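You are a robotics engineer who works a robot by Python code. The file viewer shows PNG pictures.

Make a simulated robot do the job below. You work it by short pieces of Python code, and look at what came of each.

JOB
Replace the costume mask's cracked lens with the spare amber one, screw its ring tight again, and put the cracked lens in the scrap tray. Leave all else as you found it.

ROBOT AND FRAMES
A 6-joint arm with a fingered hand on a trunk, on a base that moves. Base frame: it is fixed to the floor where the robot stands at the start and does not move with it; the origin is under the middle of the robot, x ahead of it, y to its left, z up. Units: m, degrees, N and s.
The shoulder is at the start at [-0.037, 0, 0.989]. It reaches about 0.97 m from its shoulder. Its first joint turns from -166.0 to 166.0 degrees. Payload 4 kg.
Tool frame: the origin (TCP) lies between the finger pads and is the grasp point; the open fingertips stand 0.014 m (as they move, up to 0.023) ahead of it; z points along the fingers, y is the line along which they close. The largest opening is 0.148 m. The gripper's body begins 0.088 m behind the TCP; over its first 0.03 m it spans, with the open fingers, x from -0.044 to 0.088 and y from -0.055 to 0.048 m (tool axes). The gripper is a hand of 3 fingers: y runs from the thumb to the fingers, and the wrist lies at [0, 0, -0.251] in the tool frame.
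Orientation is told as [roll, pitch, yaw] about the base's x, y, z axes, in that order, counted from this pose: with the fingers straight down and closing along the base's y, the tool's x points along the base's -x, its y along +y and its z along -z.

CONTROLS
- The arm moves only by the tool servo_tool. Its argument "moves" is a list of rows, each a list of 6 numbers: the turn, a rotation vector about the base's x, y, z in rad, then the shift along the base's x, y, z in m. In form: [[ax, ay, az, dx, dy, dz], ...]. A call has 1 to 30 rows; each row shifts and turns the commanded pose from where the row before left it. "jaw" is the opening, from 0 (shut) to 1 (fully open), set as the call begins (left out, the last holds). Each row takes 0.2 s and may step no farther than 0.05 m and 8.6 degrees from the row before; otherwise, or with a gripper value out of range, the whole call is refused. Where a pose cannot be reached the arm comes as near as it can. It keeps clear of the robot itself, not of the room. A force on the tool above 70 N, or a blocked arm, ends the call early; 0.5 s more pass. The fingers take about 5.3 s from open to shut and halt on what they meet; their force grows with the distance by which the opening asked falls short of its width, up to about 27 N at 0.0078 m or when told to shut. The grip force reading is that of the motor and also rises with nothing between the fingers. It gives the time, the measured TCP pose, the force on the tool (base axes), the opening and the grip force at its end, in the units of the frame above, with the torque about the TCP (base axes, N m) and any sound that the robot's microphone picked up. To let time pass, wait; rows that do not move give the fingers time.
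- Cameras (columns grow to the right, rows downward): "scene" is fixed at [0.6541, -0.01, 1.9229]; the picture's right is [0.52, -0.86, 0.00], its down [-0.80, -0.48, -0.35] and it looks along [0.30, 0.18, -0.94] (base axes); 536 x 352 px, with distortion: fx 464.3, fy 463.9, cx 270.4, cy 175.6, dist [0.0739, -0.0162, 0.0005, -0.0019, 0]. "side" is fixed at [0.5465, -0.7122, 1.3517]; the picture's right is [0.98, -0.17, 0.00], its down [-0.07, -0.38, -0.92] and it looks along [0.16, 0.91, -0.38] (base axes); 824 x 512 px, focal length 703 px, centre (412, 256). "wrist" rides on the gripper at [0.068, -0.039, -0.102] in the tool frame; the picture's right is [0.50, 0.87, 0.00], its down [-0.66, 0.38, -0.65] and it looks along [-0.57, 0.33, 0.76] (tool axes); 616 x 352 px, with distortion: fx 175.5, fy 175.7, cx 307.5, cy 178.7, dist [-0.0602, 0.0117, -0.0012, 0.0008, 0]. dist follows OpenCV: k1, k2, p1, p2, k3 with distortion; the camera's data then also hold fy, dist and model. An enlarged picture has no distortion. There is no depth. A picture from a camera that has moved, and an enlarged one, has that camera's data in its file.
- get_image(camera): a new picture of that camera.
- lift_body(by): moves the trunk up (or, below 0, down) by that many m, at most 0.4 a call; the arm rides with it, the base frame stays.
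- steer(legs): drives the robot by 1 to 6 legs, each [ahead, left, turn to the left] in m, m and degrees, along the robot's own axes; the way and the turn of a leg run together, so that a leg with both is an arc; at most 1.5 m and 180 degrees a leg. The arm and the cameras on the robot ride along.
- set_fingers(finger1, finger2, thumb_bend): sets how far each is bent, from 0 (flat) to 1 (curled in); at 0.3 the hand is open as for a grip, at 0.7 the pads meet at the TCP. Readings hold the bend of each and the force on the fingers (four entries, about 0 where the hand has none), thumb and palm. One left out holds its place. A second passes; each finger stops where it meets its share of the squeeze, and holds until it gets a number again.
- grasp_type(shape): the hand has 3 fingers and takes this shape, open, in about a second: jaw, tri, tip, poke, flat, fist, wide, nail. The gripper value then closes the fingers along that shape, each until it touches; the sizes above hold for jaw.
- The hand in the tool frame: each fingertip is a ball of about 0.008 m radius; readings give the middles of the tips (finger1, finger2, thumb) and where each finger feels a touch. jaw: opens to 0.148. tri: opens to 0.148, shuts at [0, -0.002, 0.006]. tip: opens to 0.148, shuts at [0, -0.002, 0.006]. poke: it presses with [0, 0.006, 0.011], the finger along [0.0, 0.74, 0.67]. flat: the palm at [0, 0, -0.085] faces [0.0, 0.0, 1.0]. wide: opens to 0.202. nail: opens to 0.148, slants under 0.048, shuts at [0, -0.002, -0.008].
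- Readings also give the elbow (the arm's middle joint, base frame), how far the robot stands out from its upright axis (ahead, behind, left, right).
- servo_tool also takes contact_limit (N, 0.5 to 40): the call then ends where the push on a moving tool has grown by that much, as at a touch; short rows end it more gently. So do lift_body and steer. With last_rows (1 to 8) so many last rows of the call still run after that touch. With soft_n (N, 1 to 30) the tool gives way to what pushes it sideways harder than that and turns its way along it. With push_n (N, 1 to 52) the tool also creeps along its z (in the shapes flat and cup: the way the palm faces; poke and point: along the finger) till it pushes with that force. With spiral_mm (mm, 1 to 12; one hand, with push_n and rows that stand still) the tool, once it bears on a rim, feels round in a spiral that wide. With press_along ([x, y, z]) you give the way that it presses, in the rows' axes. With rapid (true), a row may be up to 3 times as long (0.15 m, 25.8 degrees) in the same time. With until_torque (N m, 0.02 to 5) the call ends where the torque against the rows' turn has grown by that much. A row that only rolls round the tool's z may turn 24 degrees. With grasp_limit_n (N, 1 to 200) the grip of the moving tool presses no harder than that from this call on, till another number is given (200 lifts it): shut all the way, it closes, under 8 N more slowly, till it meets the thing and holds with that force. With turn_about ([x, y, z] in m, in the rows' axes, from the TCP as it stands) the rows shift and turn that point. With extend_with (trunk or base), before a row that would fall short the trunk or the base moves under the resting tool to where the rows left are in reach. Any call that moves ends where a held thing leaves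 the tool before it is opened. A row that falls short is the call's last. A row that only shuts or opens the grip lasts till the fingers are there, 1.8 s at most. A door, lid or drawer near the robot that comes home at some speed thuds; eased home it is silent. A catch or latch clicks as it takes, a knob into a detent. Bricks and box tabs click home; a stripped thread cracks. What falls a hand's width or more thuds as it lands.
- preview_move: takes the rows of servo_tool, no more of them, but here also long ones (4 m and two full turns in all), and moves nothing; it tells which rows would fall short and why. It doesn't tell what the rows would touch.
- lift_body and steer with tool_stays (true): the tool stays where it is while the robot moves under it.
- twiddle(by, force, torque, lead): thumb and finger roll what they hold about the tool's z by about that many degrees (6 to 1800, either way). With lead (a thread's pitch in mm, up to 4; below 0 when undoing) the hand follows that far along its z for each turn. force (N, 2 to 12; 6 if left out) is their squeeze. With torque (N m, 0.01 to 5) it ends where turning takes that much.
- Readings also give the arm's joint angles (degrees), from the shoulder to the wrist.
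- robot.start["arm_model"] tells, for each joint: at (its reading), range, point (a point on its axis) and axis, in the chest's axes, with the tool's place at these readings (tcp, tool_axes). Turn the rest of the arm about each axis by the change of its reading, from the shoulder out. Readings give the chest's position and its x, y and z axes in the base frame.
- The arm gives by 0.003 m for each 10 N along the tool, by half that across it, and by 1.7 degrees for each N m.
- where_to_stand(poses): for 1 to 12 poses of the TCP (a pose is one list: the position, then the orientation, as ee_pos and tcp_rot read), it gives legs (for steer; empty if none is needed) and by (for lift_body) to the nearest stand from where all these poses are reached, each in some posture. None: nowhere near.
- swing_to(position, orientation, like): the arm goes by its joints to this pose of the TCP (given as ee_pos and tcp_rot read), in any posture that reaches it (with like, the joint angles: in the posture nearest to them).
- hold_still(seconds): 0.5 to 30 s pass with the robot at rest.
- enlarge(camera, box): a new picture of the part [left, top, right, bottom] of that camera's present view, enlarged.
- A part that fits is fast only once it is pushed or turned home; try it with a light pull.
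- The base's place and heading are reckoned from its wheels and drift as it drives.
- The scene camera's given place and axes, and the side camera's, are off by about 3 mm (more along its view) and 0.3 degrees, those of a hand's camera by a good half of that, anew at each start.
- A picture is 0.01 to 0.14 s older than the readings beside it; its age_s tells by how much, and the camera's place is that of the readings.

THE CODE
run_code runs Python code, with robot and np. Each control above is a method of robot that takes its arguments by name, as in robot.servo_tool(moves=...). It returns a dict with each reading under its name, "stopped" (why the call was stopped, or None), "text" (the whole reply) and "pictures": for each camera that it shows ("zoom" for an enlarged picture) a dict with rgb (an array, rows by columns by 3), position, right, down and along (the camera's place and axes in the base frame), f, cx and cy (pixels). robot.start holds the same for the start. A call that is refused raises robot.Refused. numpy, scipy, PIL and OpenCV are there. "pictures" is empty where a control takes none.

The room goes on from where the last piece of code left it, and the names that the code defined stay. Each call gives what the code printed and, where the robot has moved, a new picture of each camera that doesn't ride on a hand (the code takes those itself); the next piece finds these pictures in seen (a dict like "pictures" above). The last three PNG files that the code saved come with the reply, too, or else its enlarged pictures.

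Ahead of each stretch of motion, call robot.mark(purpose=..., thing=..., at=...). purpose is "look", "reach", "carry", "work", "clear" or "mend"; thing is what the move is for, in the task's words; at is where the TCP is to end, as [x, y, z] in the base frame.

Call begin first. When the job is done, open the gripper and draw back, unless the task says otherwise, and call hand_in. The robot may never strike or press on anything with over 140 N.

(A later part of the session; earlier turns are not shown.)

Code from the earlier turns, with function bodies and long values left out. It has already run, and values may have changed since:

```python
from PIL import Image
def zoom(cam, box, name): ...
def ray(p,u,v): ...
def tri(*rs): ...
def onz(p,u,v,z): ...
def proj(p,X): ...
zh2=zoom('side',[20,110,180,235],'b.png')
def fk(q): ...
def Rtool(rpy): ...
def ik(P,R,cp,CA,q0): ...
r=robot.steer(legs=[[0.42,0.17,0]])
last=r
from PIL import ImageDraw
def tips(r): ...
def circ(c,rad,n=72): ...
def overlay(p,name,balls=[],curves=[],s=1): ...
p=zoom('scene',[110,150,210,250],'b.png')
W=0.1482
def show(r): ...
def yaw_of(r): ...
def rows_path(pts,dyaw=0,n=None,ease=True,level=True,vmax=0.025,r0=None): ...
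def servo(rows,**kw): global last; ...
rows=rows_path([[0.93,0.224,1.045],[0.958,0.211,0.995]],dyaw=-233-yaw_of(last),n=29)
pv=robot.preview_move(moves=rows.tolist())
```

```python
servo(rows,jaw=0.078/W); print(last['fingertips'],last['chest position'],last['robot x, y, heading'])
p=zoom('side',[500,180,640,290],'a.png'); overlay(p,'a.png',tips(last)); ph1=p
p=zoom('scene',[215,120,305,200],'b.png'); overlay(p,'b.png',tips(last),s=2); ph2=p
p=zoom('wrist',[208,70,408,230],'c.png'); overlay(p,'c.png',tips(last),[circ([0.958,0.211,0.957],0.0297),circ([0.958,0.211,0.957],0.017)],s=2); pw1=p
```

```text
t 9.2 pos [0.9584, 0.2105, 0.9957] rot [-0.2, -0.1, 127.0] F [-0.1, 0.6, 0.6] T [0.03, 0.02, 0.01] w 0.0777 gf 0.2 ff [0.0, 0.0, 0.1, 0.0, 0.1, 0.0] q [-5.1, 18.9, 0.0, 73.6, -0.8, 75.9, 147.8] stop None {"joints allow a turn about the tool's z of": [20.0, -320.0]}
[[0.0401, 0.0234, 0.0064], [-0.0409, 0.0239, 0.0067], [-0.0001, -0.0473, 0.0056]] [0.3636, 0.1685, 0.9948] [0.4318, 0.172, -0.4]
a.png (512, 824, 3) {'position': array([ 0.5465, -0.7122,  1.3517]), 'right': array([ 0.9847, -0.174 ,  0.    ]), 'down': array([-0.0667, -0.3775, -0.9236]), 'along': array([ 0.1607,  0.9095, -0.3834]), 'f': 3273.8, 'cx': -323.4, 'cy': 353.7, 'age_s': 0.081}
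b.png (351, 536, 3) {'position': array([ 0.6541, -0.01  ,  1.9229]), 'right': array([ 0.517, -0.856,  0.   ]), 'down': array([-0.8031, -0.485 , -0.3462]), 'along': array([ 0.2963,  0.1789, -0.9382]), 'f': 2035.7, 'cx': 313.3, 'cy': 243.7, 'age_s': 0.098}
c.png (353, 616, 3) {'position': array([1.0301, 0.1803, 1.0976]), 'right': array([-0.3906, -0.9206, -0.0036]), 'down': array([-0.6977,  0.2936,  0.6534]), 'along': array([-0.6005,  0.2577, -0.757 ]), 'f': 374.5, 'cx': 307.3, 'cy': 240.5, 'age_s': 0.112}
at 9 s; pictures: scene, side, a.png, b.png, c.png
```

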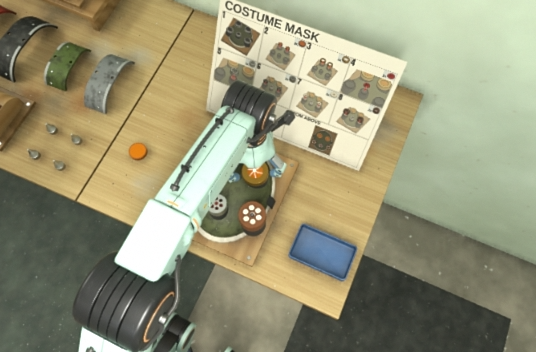

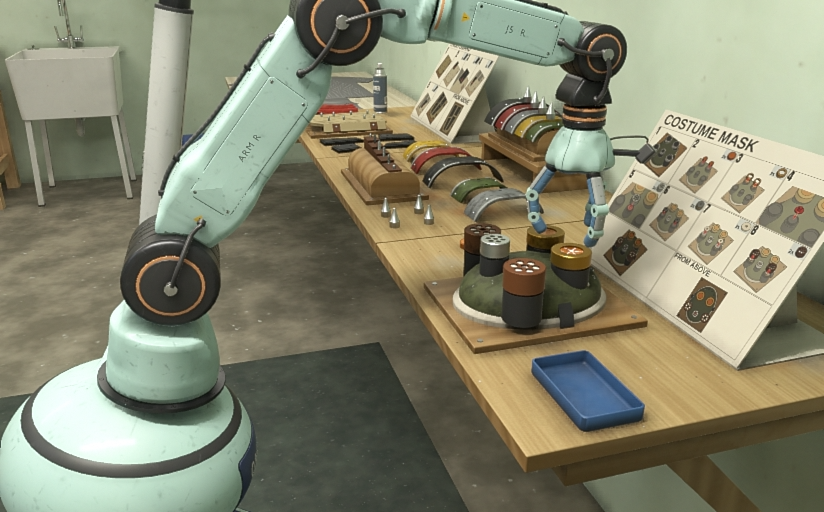

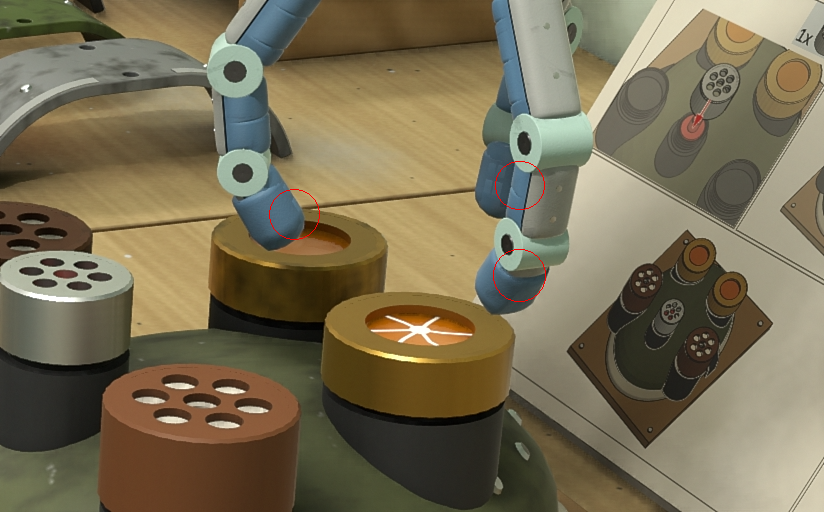

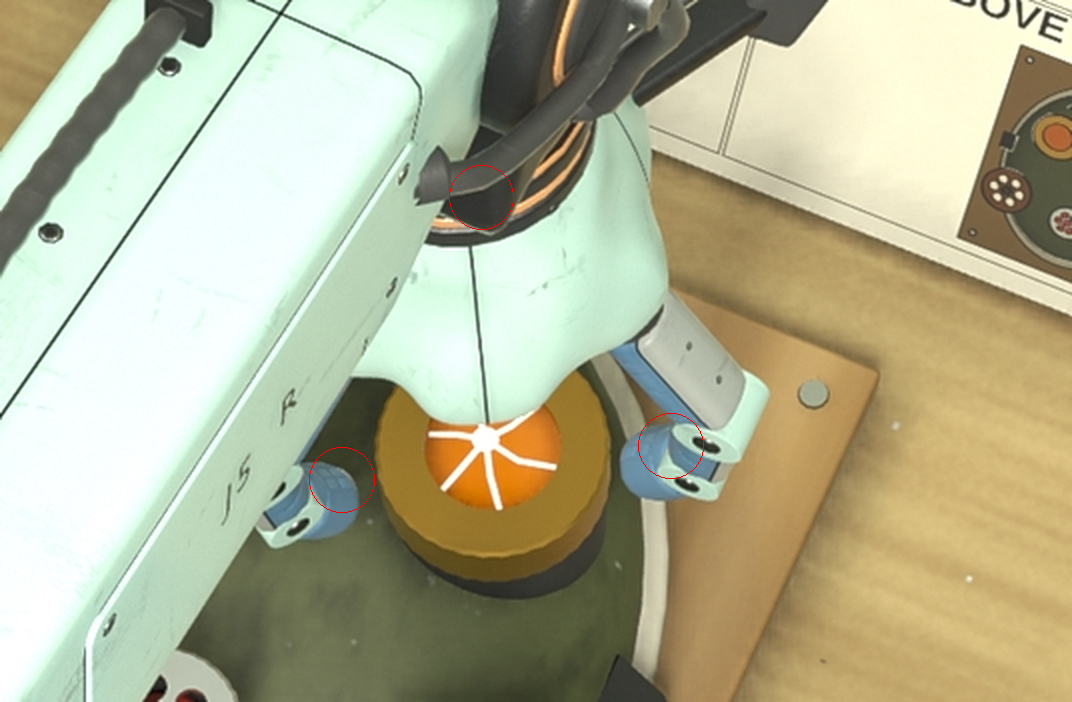

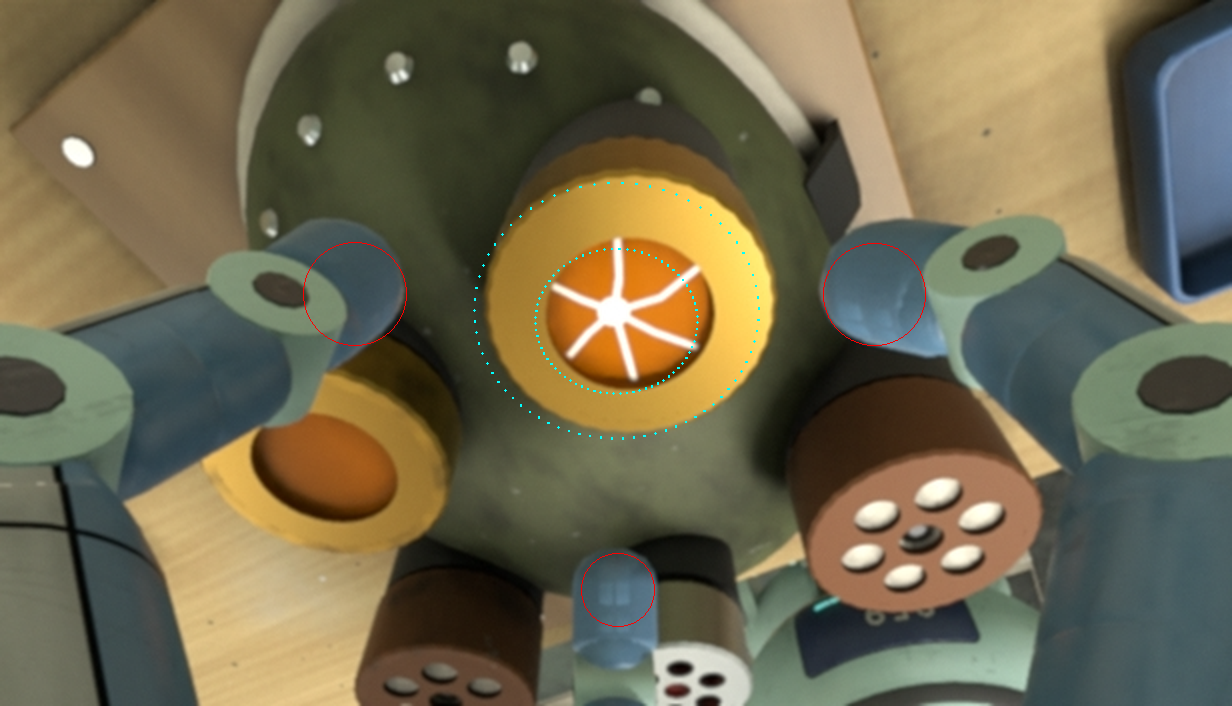

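```python
C=np.array([0.958,0.208])
robot.mark(purpose="reach",thing="ring of the cracked lens",at=[0.958,0.208,0.958])
servo(rows_path([[*C,0.9578]],n=5),jaw=0.068/W); print(last['fingertips'])
p=zoom('side',[525,210,625,290],'a.png'); ph1=p
p=zoom('wrist',[208,90,408,230],'c.png'); overlay(p,'c.png',tips(last),[circ([*C,0.957],0.0297),circ([*C,0.957],0.017)],s=2); pw2=p
```

```text
t 10.6 pos [0.9576, 0.2098, 0.9565] rot [-0.2, -0.1, 127.3] F [-0.9, -0.5, -0.6] T [0.01, -0.03, -0.01] w 0.0672 gf 0.0 ff [0.0, 0.0, 0.0, 0.0, 0.1, 0.0] q [-4.8, 20.0, 0.0, 78.3, -0.8, 70.2, 147.3] stop None {"joints allow a turn about the tool's z of": [20.0, -320.0]}
[[0.036, 0.0211, 0.0061], [-0.0362, 0.0208, 0.0065], [0.0002, -0.0421, 0.0058]]
a.png (512, 824, 3) {'position': array([ 0.5465, -0.7122,  1.3517]), 'right': array([ 0.9847, -0.174 ,  0.    ]), 'down': array([-0.0667, -0.3775, -0.9236]), 'along': array([ 0.1607,  0.9095, -0.3834]), 'f': 4501.5, 'cx': -631.2, 'cy': 294.4, 'age_s': 0.112}
c.png (353, 616, 3) {'position': array([1.0315, 0.1787, 1.0593]), 'right': array([-0.3858, -0.9225, -0.0023]), 'down': array([-0.6989,  0.2906,  0.6535]), 'along': array([-0.6023,  0.2538, -0.7569]), 'f': 430.0, 'cx': 307.0, 'cy': 223.8, 'age_s': 0.11}
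at 11 s; pictures: scene, side, a.png, c.png
```

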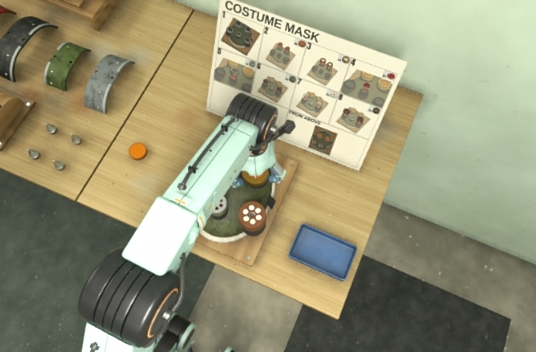

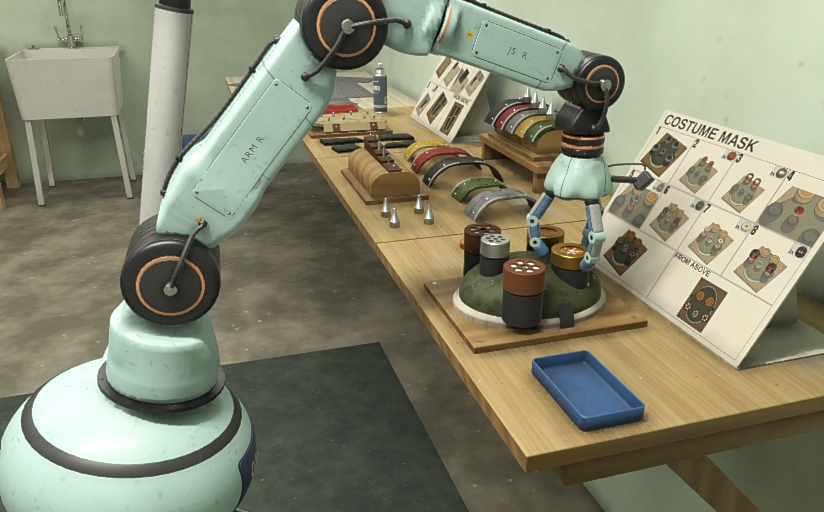

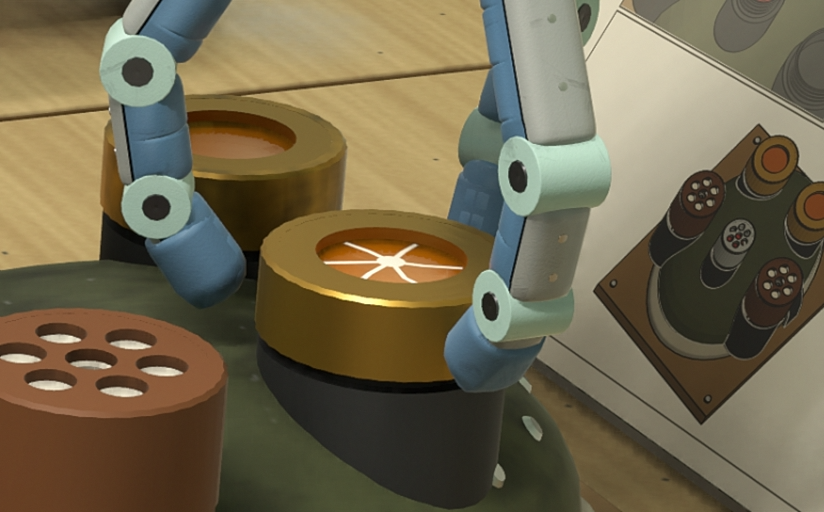

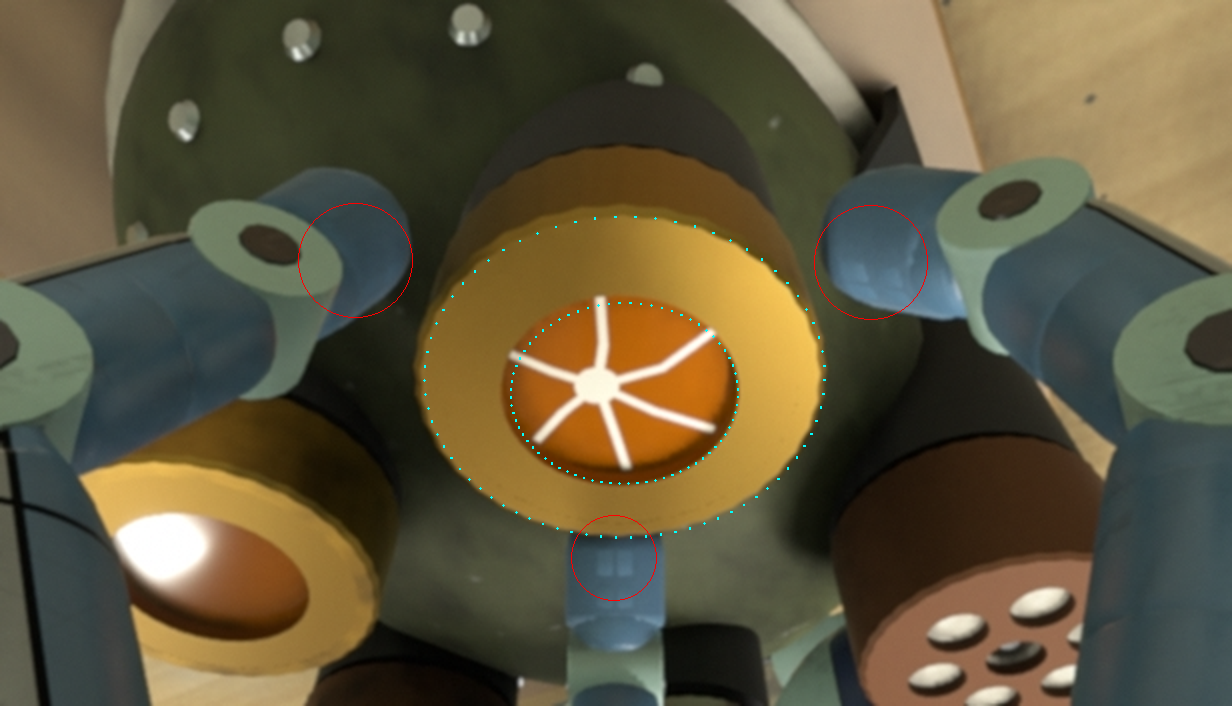

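```python
CMD=np.array([0.9576,0.2085,0.9571]); 
def servo(rows,**kw):
    global last,CMD
    rows=np.array(rows,float)
    last=robot.servo_tool(moves=rows.tolist(),**kw); show(last)
    if last['stopped'] is None and not any(k in kw for k in('push_n','soft_n')): CMD=CMD+rows[:,3:].sum(0)
    else: CMD=np.array(last['ee_pos']); print('  (cmd reset)', last['text'].splitlines()[0:2])
    print('  cmd',CMD); return last
rows=np.zeros((6,6)); rows[0,3:]=[-0.0004,-0.0008,0.0005]
servo(rows,jaw=0.045/W); print(last['text'])
p=zoom('side',[525,210,625,290],'a.png'); ph1=p
p=zoom('wrist',[208,90,408,230],'c.png'); pw3=p; r3=last
```

```text
t 12.3 pos [0.9584, 0.2076, 0.9584] rot [-0.2, -0.1, 127.4] F [1.7, 1.5, -1.0] T [0.02, 0.0, 0.04] w 0.0559 gf 27.2 ff [22.7, 22.3, 0.0, 0.1, 26.0, 0.0] q [-4.6, 19.8, 0.0, 78.3, -0.8, 70.3, 147.1] stop None {'mean force': [0.64, 0.59, -0.05], 'touch': [[0.0249, 0.0149, 0.0049], [-0.0263, 0.0142, 0.005], [0.0005, -0.0301, 0.0053]], "joints allow a turn about the tool's z of": [20.0, -320.0]}
  cmd [0.9572 0.2077 0.9576]
time: 12.3
ee_pos: [0.9584, 0.2076, 0.9584]
tcp_rot: [-0.2, -0.1, 127.4]
force: [1.7, 1.5, -1.0]
mean force: [0.64, 0.59, -0.05]
wrist_torque: [0.02, 0.0, 0.04]
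width: 0.0559
grasp_force: 27.2
shape: jaw
bend: [0.56, 0.56, 0.55]
finger forces: [22.7, 22.3, 0.0, 0.1, 26.0, 0.0]
fingertips: [[0.0292, 0.017, 0.0048], [-0.0292, 0.0182, 0.0054], [0.0003, -0.0345, 0.0049]]
touch: [[0.0249, 0.0149, 0.0049], [-0.0263, 0.0142, 0.005], [0.0005, -0.0301, 0.0053]]
joint angles: [-4.6, 19.8, 0.0, 78.3, -0.8, 70.3, 147.1]
elbow: [0.6213, 0.1796, 1.2914]
joints allow a turn about the tool's z of: [20.0, -320.0]
trunk travel left (down, up): [-0.138, 0.178]
robot x, y, heading: [0.4318, 0.172, -0.4]
stands out: [0.63, 0.316, 0.333, 0.26]
chest position: [0.3642, 0.1686, 0.9957]
chest axes: [[0.9796, -0.0054, -0.2007], [0.0055, 1.0, -0.0001], [0.2007, -0.001, 0.9796]]
a.png (512, 824, 3) {'position': array([ 0.5465, -0.7122,  1.3517]), 'right': array([ 0.9847, -0.174 ,  0.    ]), 'down': array([-0.0667, -0.3775, -0.9236]), 'along': array([ 0.1607,  0.9095, -0.3834]), 'f': 4501.5, 'cx': -631.2, 'cy': 294.4, 'age_s': 0.093}
c.png (353, 616, 3) {'position': array([1.0309, 0.1761, 1.0613]), 'right': array([-0.3846, -0.9231, -0.0022]), 'down': array([-0.6979,  0.2892,  0.6552]), 'along': array([-0.6042,  0.2535, -0.7554]), 'f': 430.0, 'cx': 307.0, 'cy': 223.8, 'age_s': 0.091}
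at 12 s; pictures: scene, side, a.png, c.png
```

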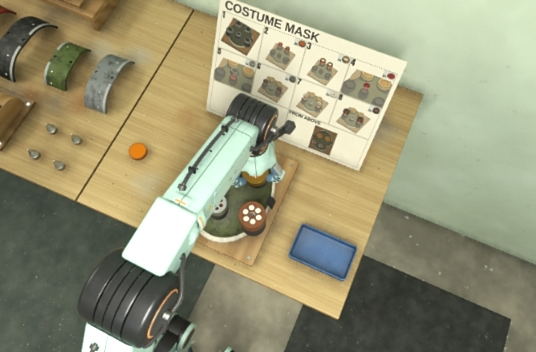

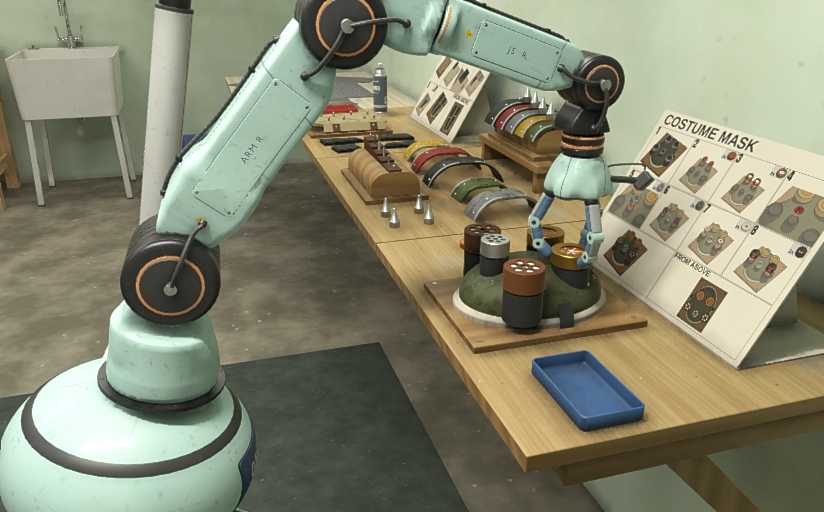

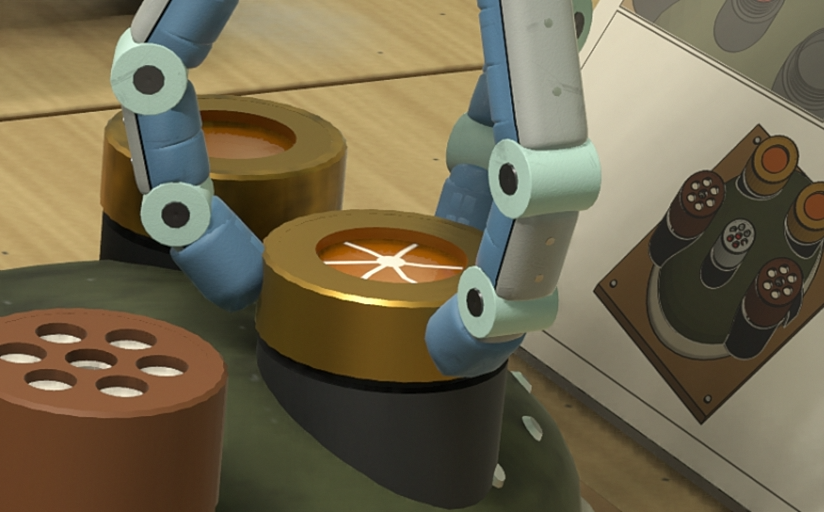

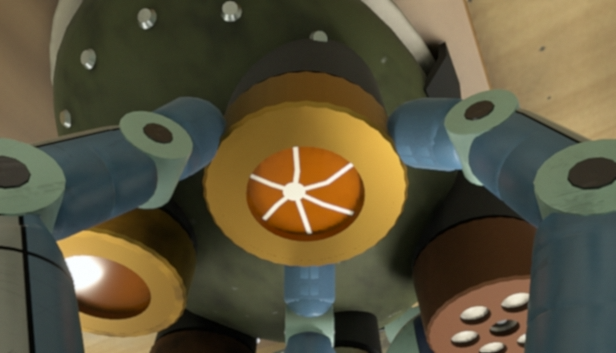

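```python
def turn_rows(deg,n,pitch):
    rows=np.zeros((n,6)); rows[:,2]=np.radians(deg)/n; rows[:,5]=pitch*deg/360/n; return rows
robot.mark(purpose="work",thing="ring of the cracked lens",at=[0.9575,0.208,0.96])
for d,n in [(5,2),(10,3),(25,4)]:
    servo(turn_rows(d,n,0.003),until_torque=1.6)
    if last['stopped'] or abs(last['wrist_torque'][2])>1.4: break
p=zoom('side',[525,210,625,290],'a.png')
p=zoom('wrist',[208,90,408,230],'c.png')
```

```text
t 13.1 pos [0.9584, 0.2073, 0.9582] rot [-0.2, 0.1, 132.0] F [1.4, 1.0, -0.4] T [0.05, 0.03, -0.03] w 0.0559 gf 27.5 ff [22.2, 23.5, 0.0, 0.0, 25.5, 0.1] q [-4.7, 19.6, 0.0, 78.6, -1.1, 69.9, 142.7] stop None {'touch': [[0.0242, 0.0158, 0.0047], [-0.0276, 0.0126, 0.0053], [0.0009, -0.0304, 0.0053]], "joints allow a turn about the tool's z of": [30.0, -310.0]}
  cmd [0.9572 0.2077 0.9576]
t 14.1 pos [0.9584, 0.2074, 0.9581] rot [0.0, 0.0, 142.2] F [1.5, 1.0, 0.1] T [0.06, -0.01, -0.04] w 0.0562 gf 27.0 ff [23.3, 22.5, 0.1, 0.1, 27.0, 0.0] q [-4.7, 19.9, 0.0, 78.3, -1.0, 70.3, 132.5] stop None {'touch': [[0.0255, 0.0149, 0.0038], [-0.0271, 0.0143, 0.0052], [0.0, -0.0305, 0.0048]], "joints allow a turn about the tool's z of": [40.0, -300.0]}
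  cmd [0.9572 0.2077 0.9577]
t 15.2 pos [0.9585, 0.2075, 0.9584] rot [-0.1, 0.0, 167.1] F [2.6, 1.4, 0.0] T [0.0, -0.02, -0.02] w 0.0563 gf 26.6 ff [24.4, 21.8, 0.1, 0.0, 26.6, 0.0] q [-4.7, 19.7, 0.0, 78.5, -0.9, 70.1, 107.5] stop None {'touch': [[0.0244, 0.0151, 0.0043], [-0.0258, 0.0144, 0.0055], [0.0011, -0.0311, 0.0051]], "joints allow a turn about the tool's z of": [60.0, -280.0]}
  cmd [0.9572 0.2077 0.9579]
a.png (512, 824, 3) {'position': array([ 0.5465, -0.7122,  1.3517]), 'right': array([ 0.9847, -0.174 ,  0.    ]), 'down': array([-0.0667, -0.3775, -0.9236]), 'along': array([ 0.1607,  0.9095, -0.3834]), 'f': 4501.5, 'cx': -631.2, 'cy': 294.4, 'age_s': 0.106}
c.png (353, 616, 3) {'position': array([1.0331, 0.2311, 1.0603]), 'right': array([ 0.294 , -0.9558, -0.001 ]), 'down': array([-0.7261, -0.2241,  0.65  ]), 'along': array([-0.6214, -0.1904, -0.76  ]), 'f': 430.0, 'cx': 307.0, 'cy': 223.8, 'age_s': 0.104}
at 15 s; pictures: scene, side, a.png, c.png
```

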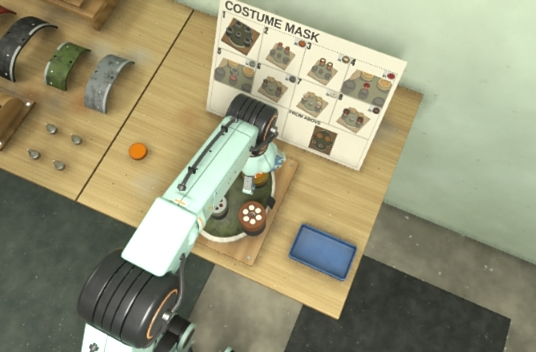

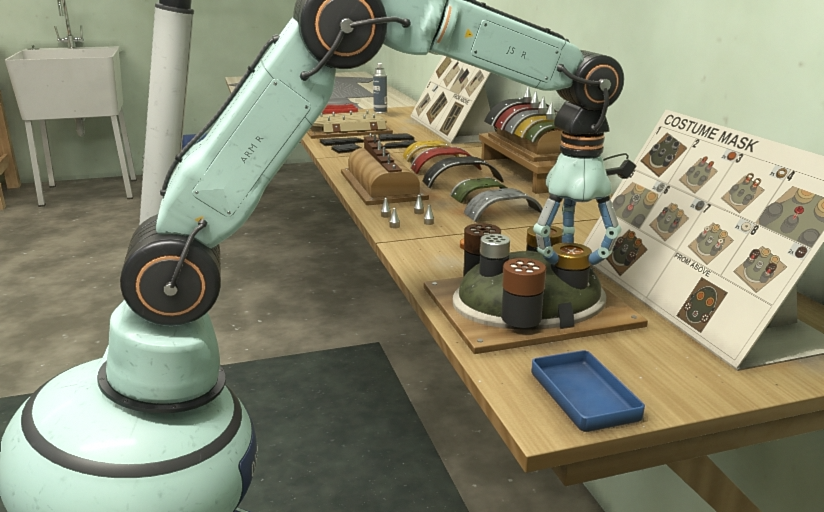

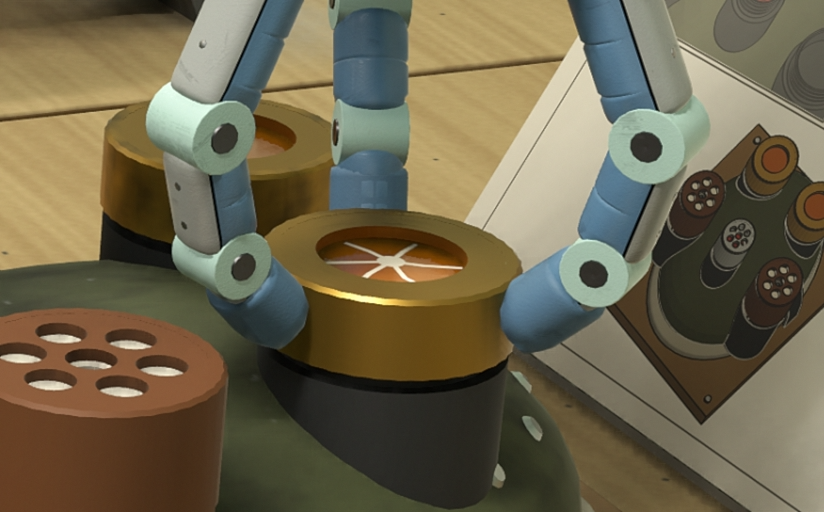

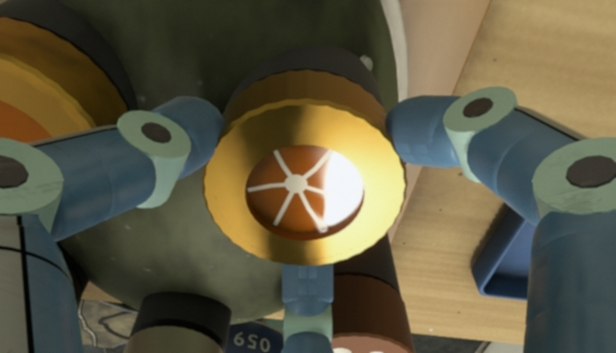

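```python
rows=turn_rows(140,10,0.0035); rows[:3,3:5]=np.array([0.0004,0.0002])/3
servo(rows,until_torque=0.3)
p=zoom('side',[525,210,625,290],'a.png'); pa180=p
if not last['stopped'] and np.linalg.norm(last['force'])<8:
    servo(turn_rows(130,9,0.0035),until_torque=0.3)
p=zoom('side',[525,210,625,290],'b.png'); pa310=p
p=zoom('wrist',[208,90,408,230],'c.png')
```

```text
t 17.5 pos [0.9582, 0.2087, 0.9585] rot [0.4, 0.2, -53.0] F [3.2, 1.5, -2.6] T [-0.02, 0.02, -0.03] w 0.0562 gf 27.3 ff [23.8, 25.3, 0.1, 0.0, 23.6, 0.0] q [-4.7, 19.7, 0.0, 78.3, -0.6, 70.3, -32.6] stop None {'touch': [[0.025, 0.0163, 0.0052], [-0.0274, 0.014, 0.0051], [0.0015, -0.0302, 0.0054]], "joints allow a turn about the tool's z of": [200.0, -140.0]}
  cmd [0.9576 0.2079 0.9593]
a.png (512, 824, 3) {'position': array([ 0.5465, -0.7122,  1.3517]), 'right': array([ 0.9847, -0.174 ,  0.    ]), 'down': array([-0.0667, -0.3775, -0.9236]), 'along': array([ 0.1607,  0.9095, -0.3834]), 'f': 4501.5, 'cx': -631.2, 'cy': 294.4, 'age_s': 0.103}
t 19.6 pos [0.9575, 0.2071, 0.9609] rot [0.1, -0.1, 77.3] F [-1.0, 2.8, 0.9] T [0.0, 0.01, -0.05] w 0.0562 gf 27.2 ff [22.7, 25.2, 0.0, 0.0, 24.8, 0.0] q [-4.6, 19.9, 0.0, 77.8, -0.8, 70.9, -162.7] stop None {'touch': [[0.0248, 0.0156, 0.0044], [-0.0265, 0.014, 0.0049], [0.001, -0.0301, 0.005]], "joints allow a turn about the tool's z of": [330.0, -10.0]}
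  cmd [0.9576 0.2079 0.9606]
b.png (512, 824, 3) {'position': array([ 0.5465, -0.7122,  1.3517]), 'right': array([ 0.9847, -0.174 ,  0.    ]), 'down': array([-0.0667, -0.3775, -0.9236]), 'along': array([ 0.1607,  0.9095, -0.3834]), 'f': 4501.5, 'cx': -631.2, 'cy': 294.4, 'age_s': 0.1}
c.png (353, 616, 3) {'position': array([0.9824, 0.1323, 1.0636]), 'right': array([-0.9555, -0.2952,  0.0015]), 'down': array([-0.2219,  0.7216,  0.6558]), 'along': array([-0.1947,  0.6263, -0.7549]), 'f': 430.0, 'cx': 307.0, 'cy': 223.8, 'age_s': 0.098}
at 20 s; pictures: scene, side, a.png, b.png, c.png
```

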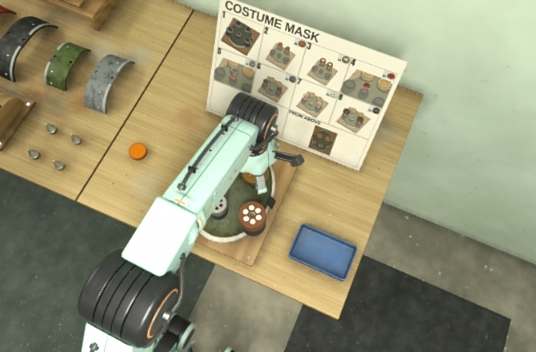

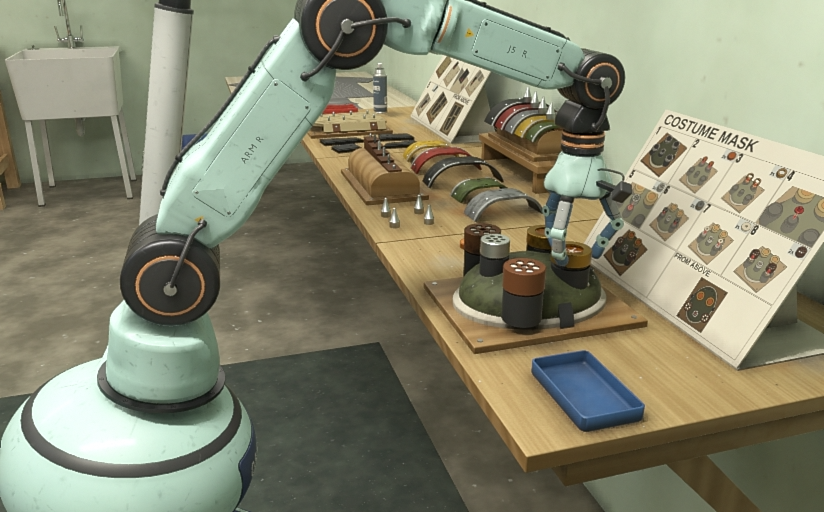

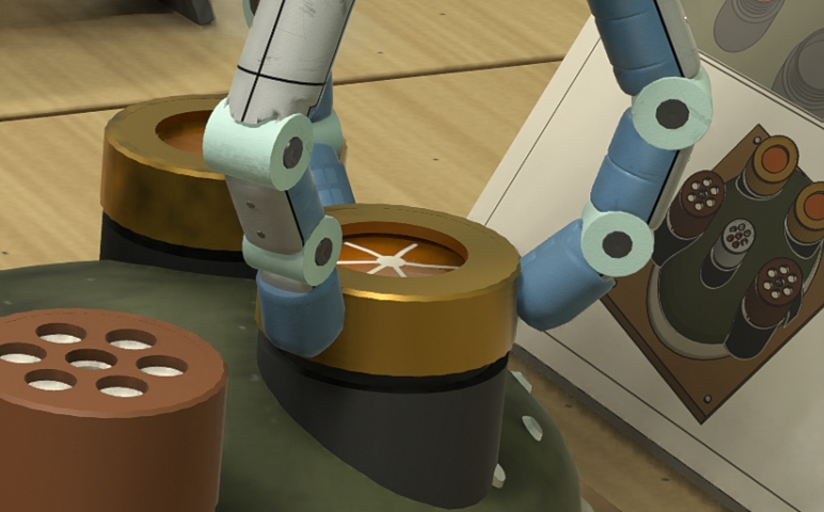

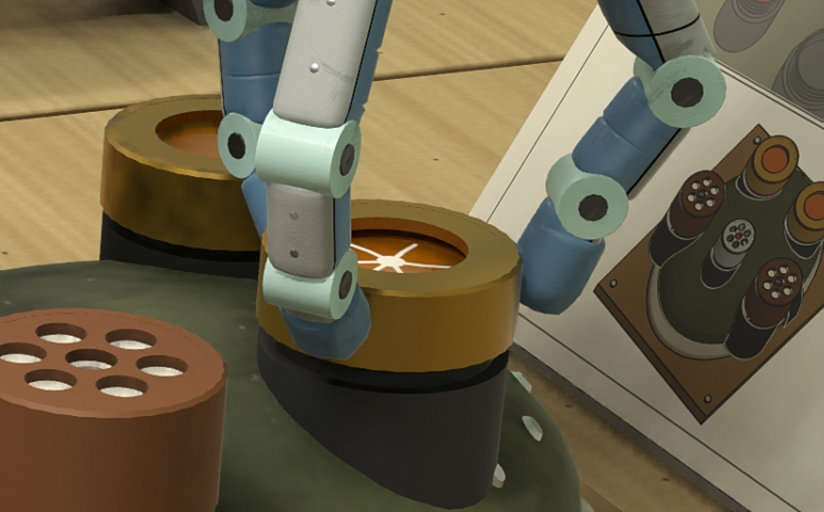

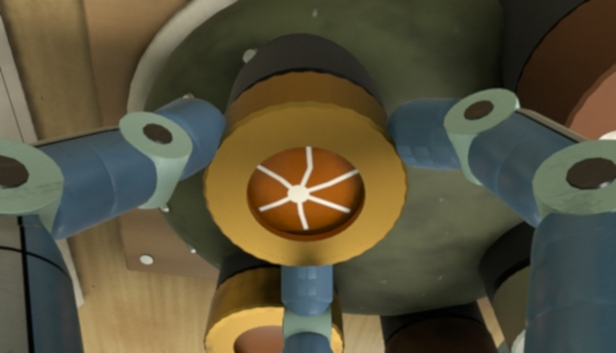

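```python
turned=310.0
rows=np.zeros((4,6)); rows[:2,5]=0.001
servo(rows)
p=zoom('side',[525,210,625,290],'b.png')
```

```text
t 20.5 pos [0.9574, 0.2071, 0.9613] rot [0.3, -0.1, 77.1] F [-2.0, 1.2, -8.5] T [-0.05, 0.02, -0.09] w 0.0562 gf 26.9 ff [22.3, 24.0, 0.0, 0.0, 25.1, 0.0] q [-4.7, 19.9, 0.0, 77.8, -0.8, 71.1, -162.5] stop None {'mean force': [-0.6, 1.96, -7.08], 'touch': [[0.0249, 0.0166, 0.0049], [-0.0271, 0.0136, 0.0046], [0.0007, -0.0301, 0.0047]], "joints allow a turn about the tool's z of": [330.0, -10.0]}
  cmd [0.9576 0.2079 0.9626]
b.png (512, 824, 3) {'position': array([ 0.5465, -0.7122,  1.3517]), 'right': array([ 0.9847, -0.174 ,  0.    ]), 'down': array([-0.0667, -0.3775, -0.9236]), 'along': array([ 0.1607,  0.9095, -0.3834]), 'f': 4501.5, 'cx': -631.2, 'cy': 294.4, 'age_s': 0.082}
at 21 s; pictures: scene, side, b.png
```

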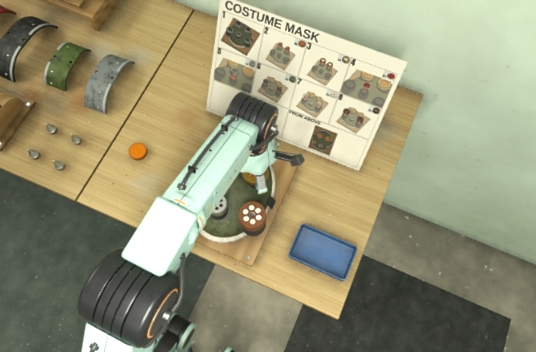

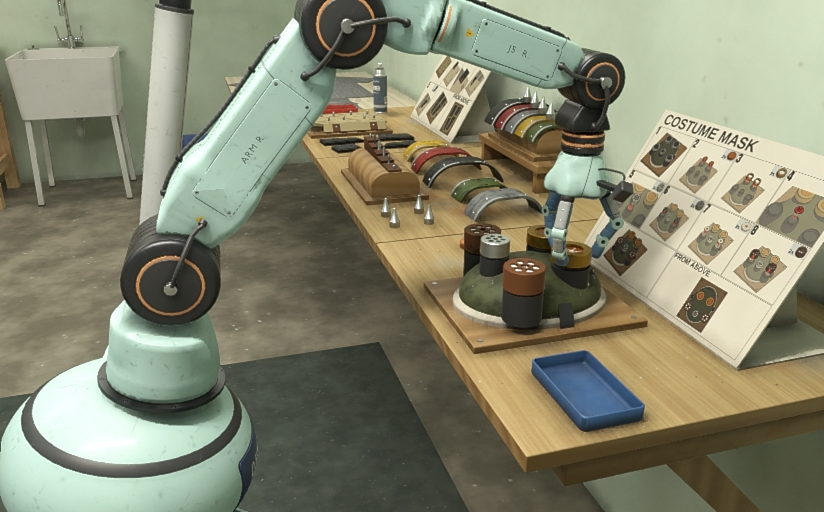

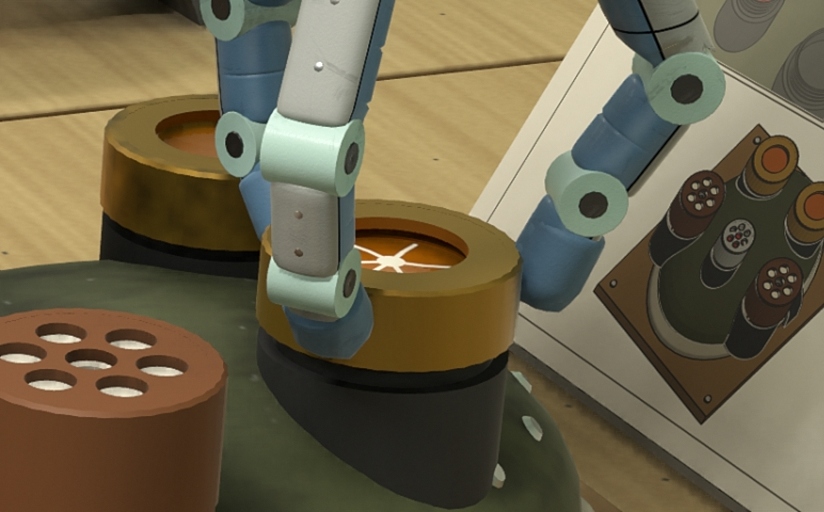

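```python
def rewind(deg,z_up,z_end,w=0.068):
    n=int(np.ceil(abs(deg)/23.5))
    a=np.zeros((3,6)); a[1:,5]=(z_up-CMD[2])/2
    b=turn_rows(deg,n,0)
    c=np.zeros((2,6)); c[:,5]=(z_end-z_up)/2
    return servo(np.vstack([a,b,c]),jaw=w/W)
rewind(-325,0.967,0.959)
if not last['stopped']:
    rows=np.zeros((4,6)); rows[0,4]=0.0002
    servo(rows,jaw=0.045/W)
p=zoom('side',[525,210,625,290],'b.png')
```

```text
t 26.8 pos [0.9571, 0.2078, 0.9603] rot [0.0, -0.1, 112.3] F [-0.4, -0.4, -0.6] T [0.0, -0.03, 0.03] w 0.0679 gf 0.1 ff [0.1, 0.1, 0.0, 0.0, 0.0, 0.1] q [-4.7, 19.9, 0.0, 78.0, -0.9, 70.6, 162.2] stop None {"joints allow a turn about the tool's z of": [10.0, -330.0]}
  cmd [0.9576 0.2079 0.959 ]
t 28.4 pos [0.9581, 0.2065, 0.959] rot [0.0, -0.1, 112.3] F [0.7, 1.1, -0.1] T [-0.01, 0.01, 0.07] w 0.0545 gf 27.2 ff [22.4, 23.8, 0.0, 0.0, 25.0, 0.0] q [-4.7, 19.9, 0.0, 78.0, -0.9, 70.6, 162.2] stop None {'mean force': [1.28, 1.48, -0.35], 'touch': [[0.024, 0.0141, 0.0053], [-0.0268, 0.0151, 0.0047], [0.0014, -0.0288, 0.0052]], "joints allow a turn about the tool's z of": [10.0, -330.0]}
  cmd [0.9576 0.2081 0.959 ]
b.png (512, 824, 3) {'position': array([ 0.5465, -0.7122,  1.3517]), 'right': array([ 0.9847, -0.174 ,  0.    ]), 'down': array([-0.0667, -0.3775, -0.9236]), 'along': array([ 0.1607,  0.9095, -0.3834]), 'f': 4501.5, 'cx': -631.2, 'cy': 294.4, 'age_s': 0.111}
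at 28 s; pictures: scene, side, b.png
```

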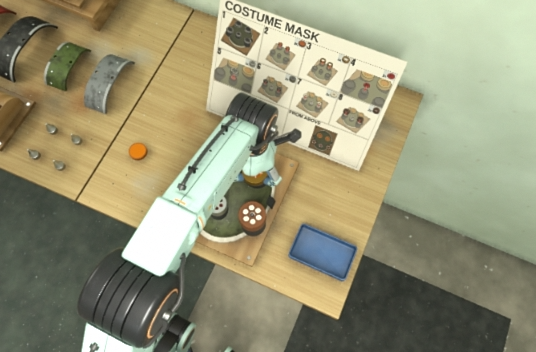

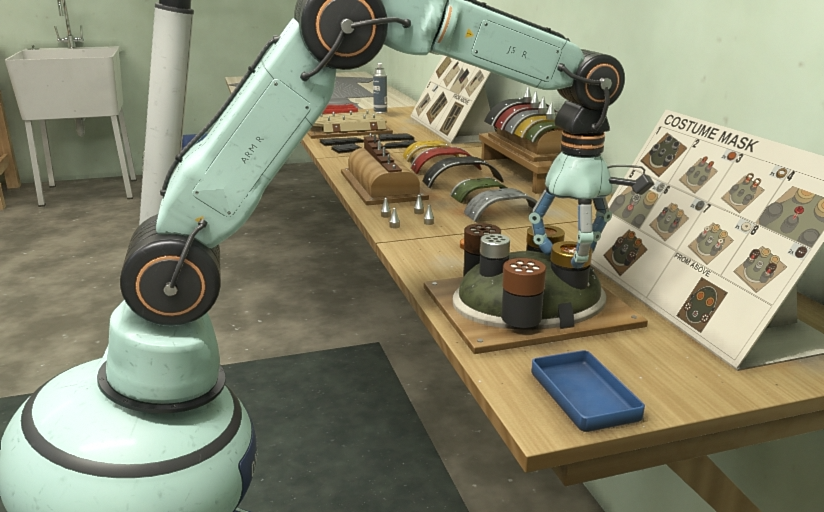

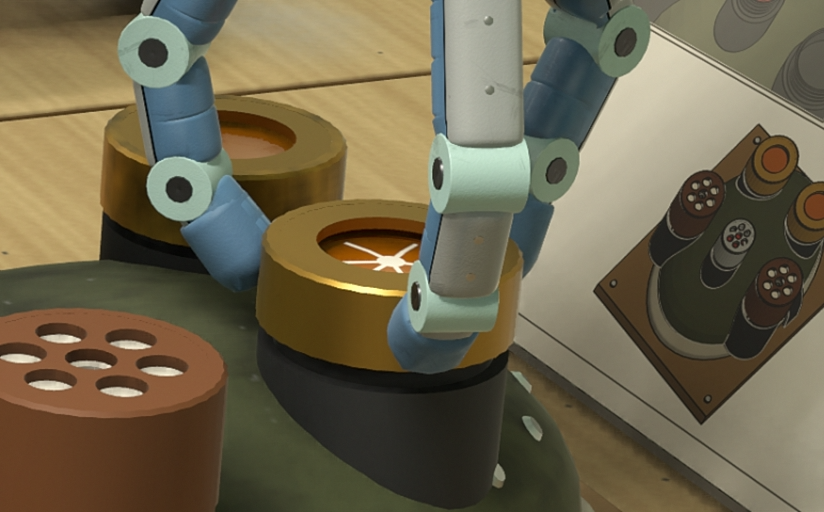

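```python
for i in range(3):
    rows=turn_rows(108,6,0.003)
    if i==0: rows[:2,5]+=0.0006
    servo(rows,until_torque=0.3); turned+=108
    p=zoom('side',[525,210,625,290],'abc'[i]+'.png')
    if last['stopped'] or last['force'][2]>-1.3: break
print(turned)
```

```text
t 29.9 pos [0.9578, 0.2092, 0.9586] rot [0.3, 0.2, -139.7] F [4.5, 2.8, -0.2] T [0.01, 0.03, -0.03] w 0.0545 gf 27.3 ff [25.0, 23.3, 0.0, 0.0, 23.8, 0.0] q [-4.9, 19.6, 0.0, 78.4, -1.1, 70.2, 54.6] stop None {'touch': [[0.0261, 0.0152, 0.0048], [-0.026, 0.0153, 0.0045], [0.0011, -0.0287, 0.0054]], "joints allow a turn about the tool's z of": [110.0, -220.0]}
  cmd [0.9576 0.2081 0.9611]
a.png (512, 824, 3) {'position': array([ 0.5465, -0.7122,  1.3517]), 'right': array([ 0.9847, -0.174 ,  0.    ]), 'down': array([-0.0667, -0.3775, -0.9236]), 'along': array([ 0.1607,  0.9095, -0.3834]), 'f': 4501.5, 'cx': -631.2, 'cy': 294.4, 'age_s': 0.102}
418.0
at 30 s; pictures: scene, side, a.png
```

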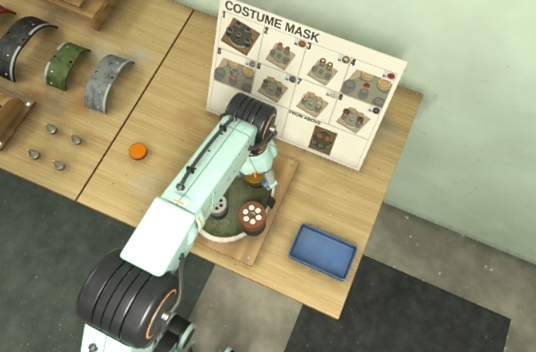

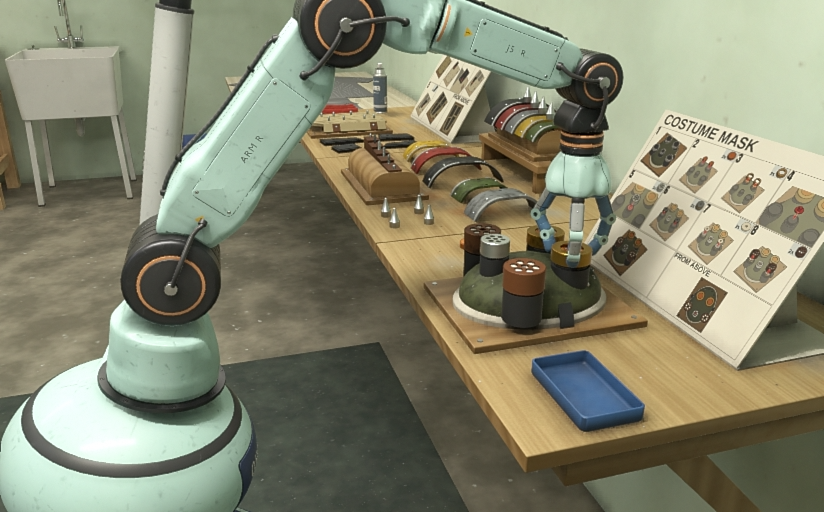

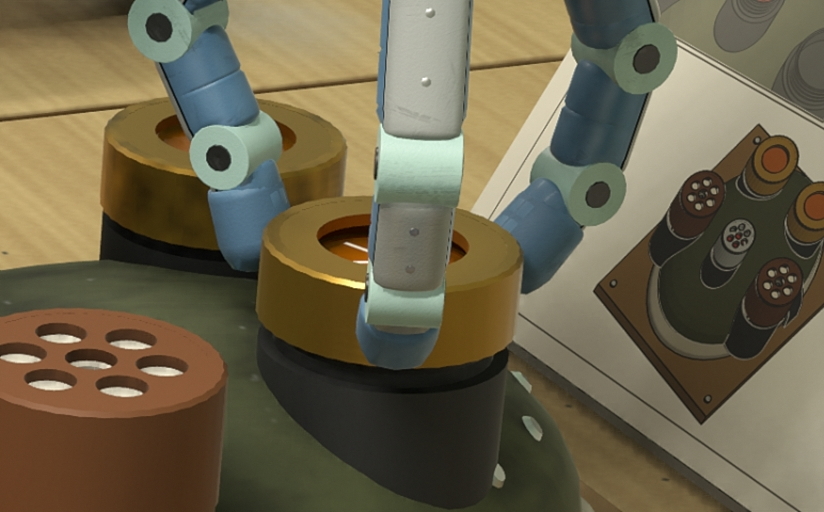

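```python
for i in range(2):
    rows=turn_rows(108,6,0.003)
    if i==0: rows[:2,3:]+=np.array([0.0004,0.0003,0.0012])/2
    servo(rows,until_torque=0.3); turned+=108
    p=zoom('side',[525,210,625,290],'abc'[i]+'.png')
    if last['stopped'] or last['force'][2]>-1.3: break
print(turned)
```

```text
t 31.5 pos [0.9571, 0.2079, 0.9605] rot [0.2, 0.1, -31.8] F [-1.5, 0.6, -2.7] T [-0.01, -0.04, -0.02] w 0.0545 gf 27.0 ff [22.6, 24.9, 0.1, 0.0, 24.9, 0.0] q [-4.8, 19.7, 0.0, 78.1, -0.8, 70.7, -53.6] stop None {'touch': [[0.0238, 0.0148, 0.0055], [-0.0266, 0.0147, 0.0047], [0.0006, -0.0292, 0.0053]], "joints allow a turn about the tool's z of": [220.0, -120.0]}
  cmd [0.958  0.2084 0.9632]
a.png (512, 824, 3) {'position': array([ 0.5465, -0.7122,  1.3517]), 'right': array([ 0.9847, -0.174 ,  0.    ]), 'down': array([-0.0667, -0.3775, -0.9236]), 'along': array([ 0.1607,  0.9095, -0.3834]), 'f': 4501.5, 'cx': -631.2, 'cy': 294.4, 'age_s': 0.1}
t 33.1 pos [0.9566, 0.2086, 0.9639] rot [0.3, 0.1, 76.2] F [-0.4, 0.3, -1.1] T [-0.01, -0.01, 0.0] w 0.0545 gf 26.5 ff [23.0, 24.7, 0.1, 0.0, 25.7, 0.0] q [-4.8, 19.8, 0.0, 77.4, -1.0, 71.6, -161.5] stop None {'touch': [[0.0235, 0.0149, 0.005], [-0.0259, 0.0148, 0.006], [0.0014, -0.0296, 0.0047]], "joints allow a turn about the tool's z of": [330.0, -10.0]}
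  cmd [0.958  0.2084 0.9641]
b.png (512, 824, 3) {'position': array([ 0.5465, -0.7122,  1.3517]), 'right': array([ 0.9847, -0.174 ,  0.    ]), 'down': array([-0.0667, -0.3775, -0.9236]), 'along': array([ 0.1607,  0.9095, -0.3834]), 'f': 4501.5, 'cx': -631.2, 'cy': 294.4, 'age_s': 0.098}
634.0
at 33 s; pictures: scene, side, a.png, b.png
```

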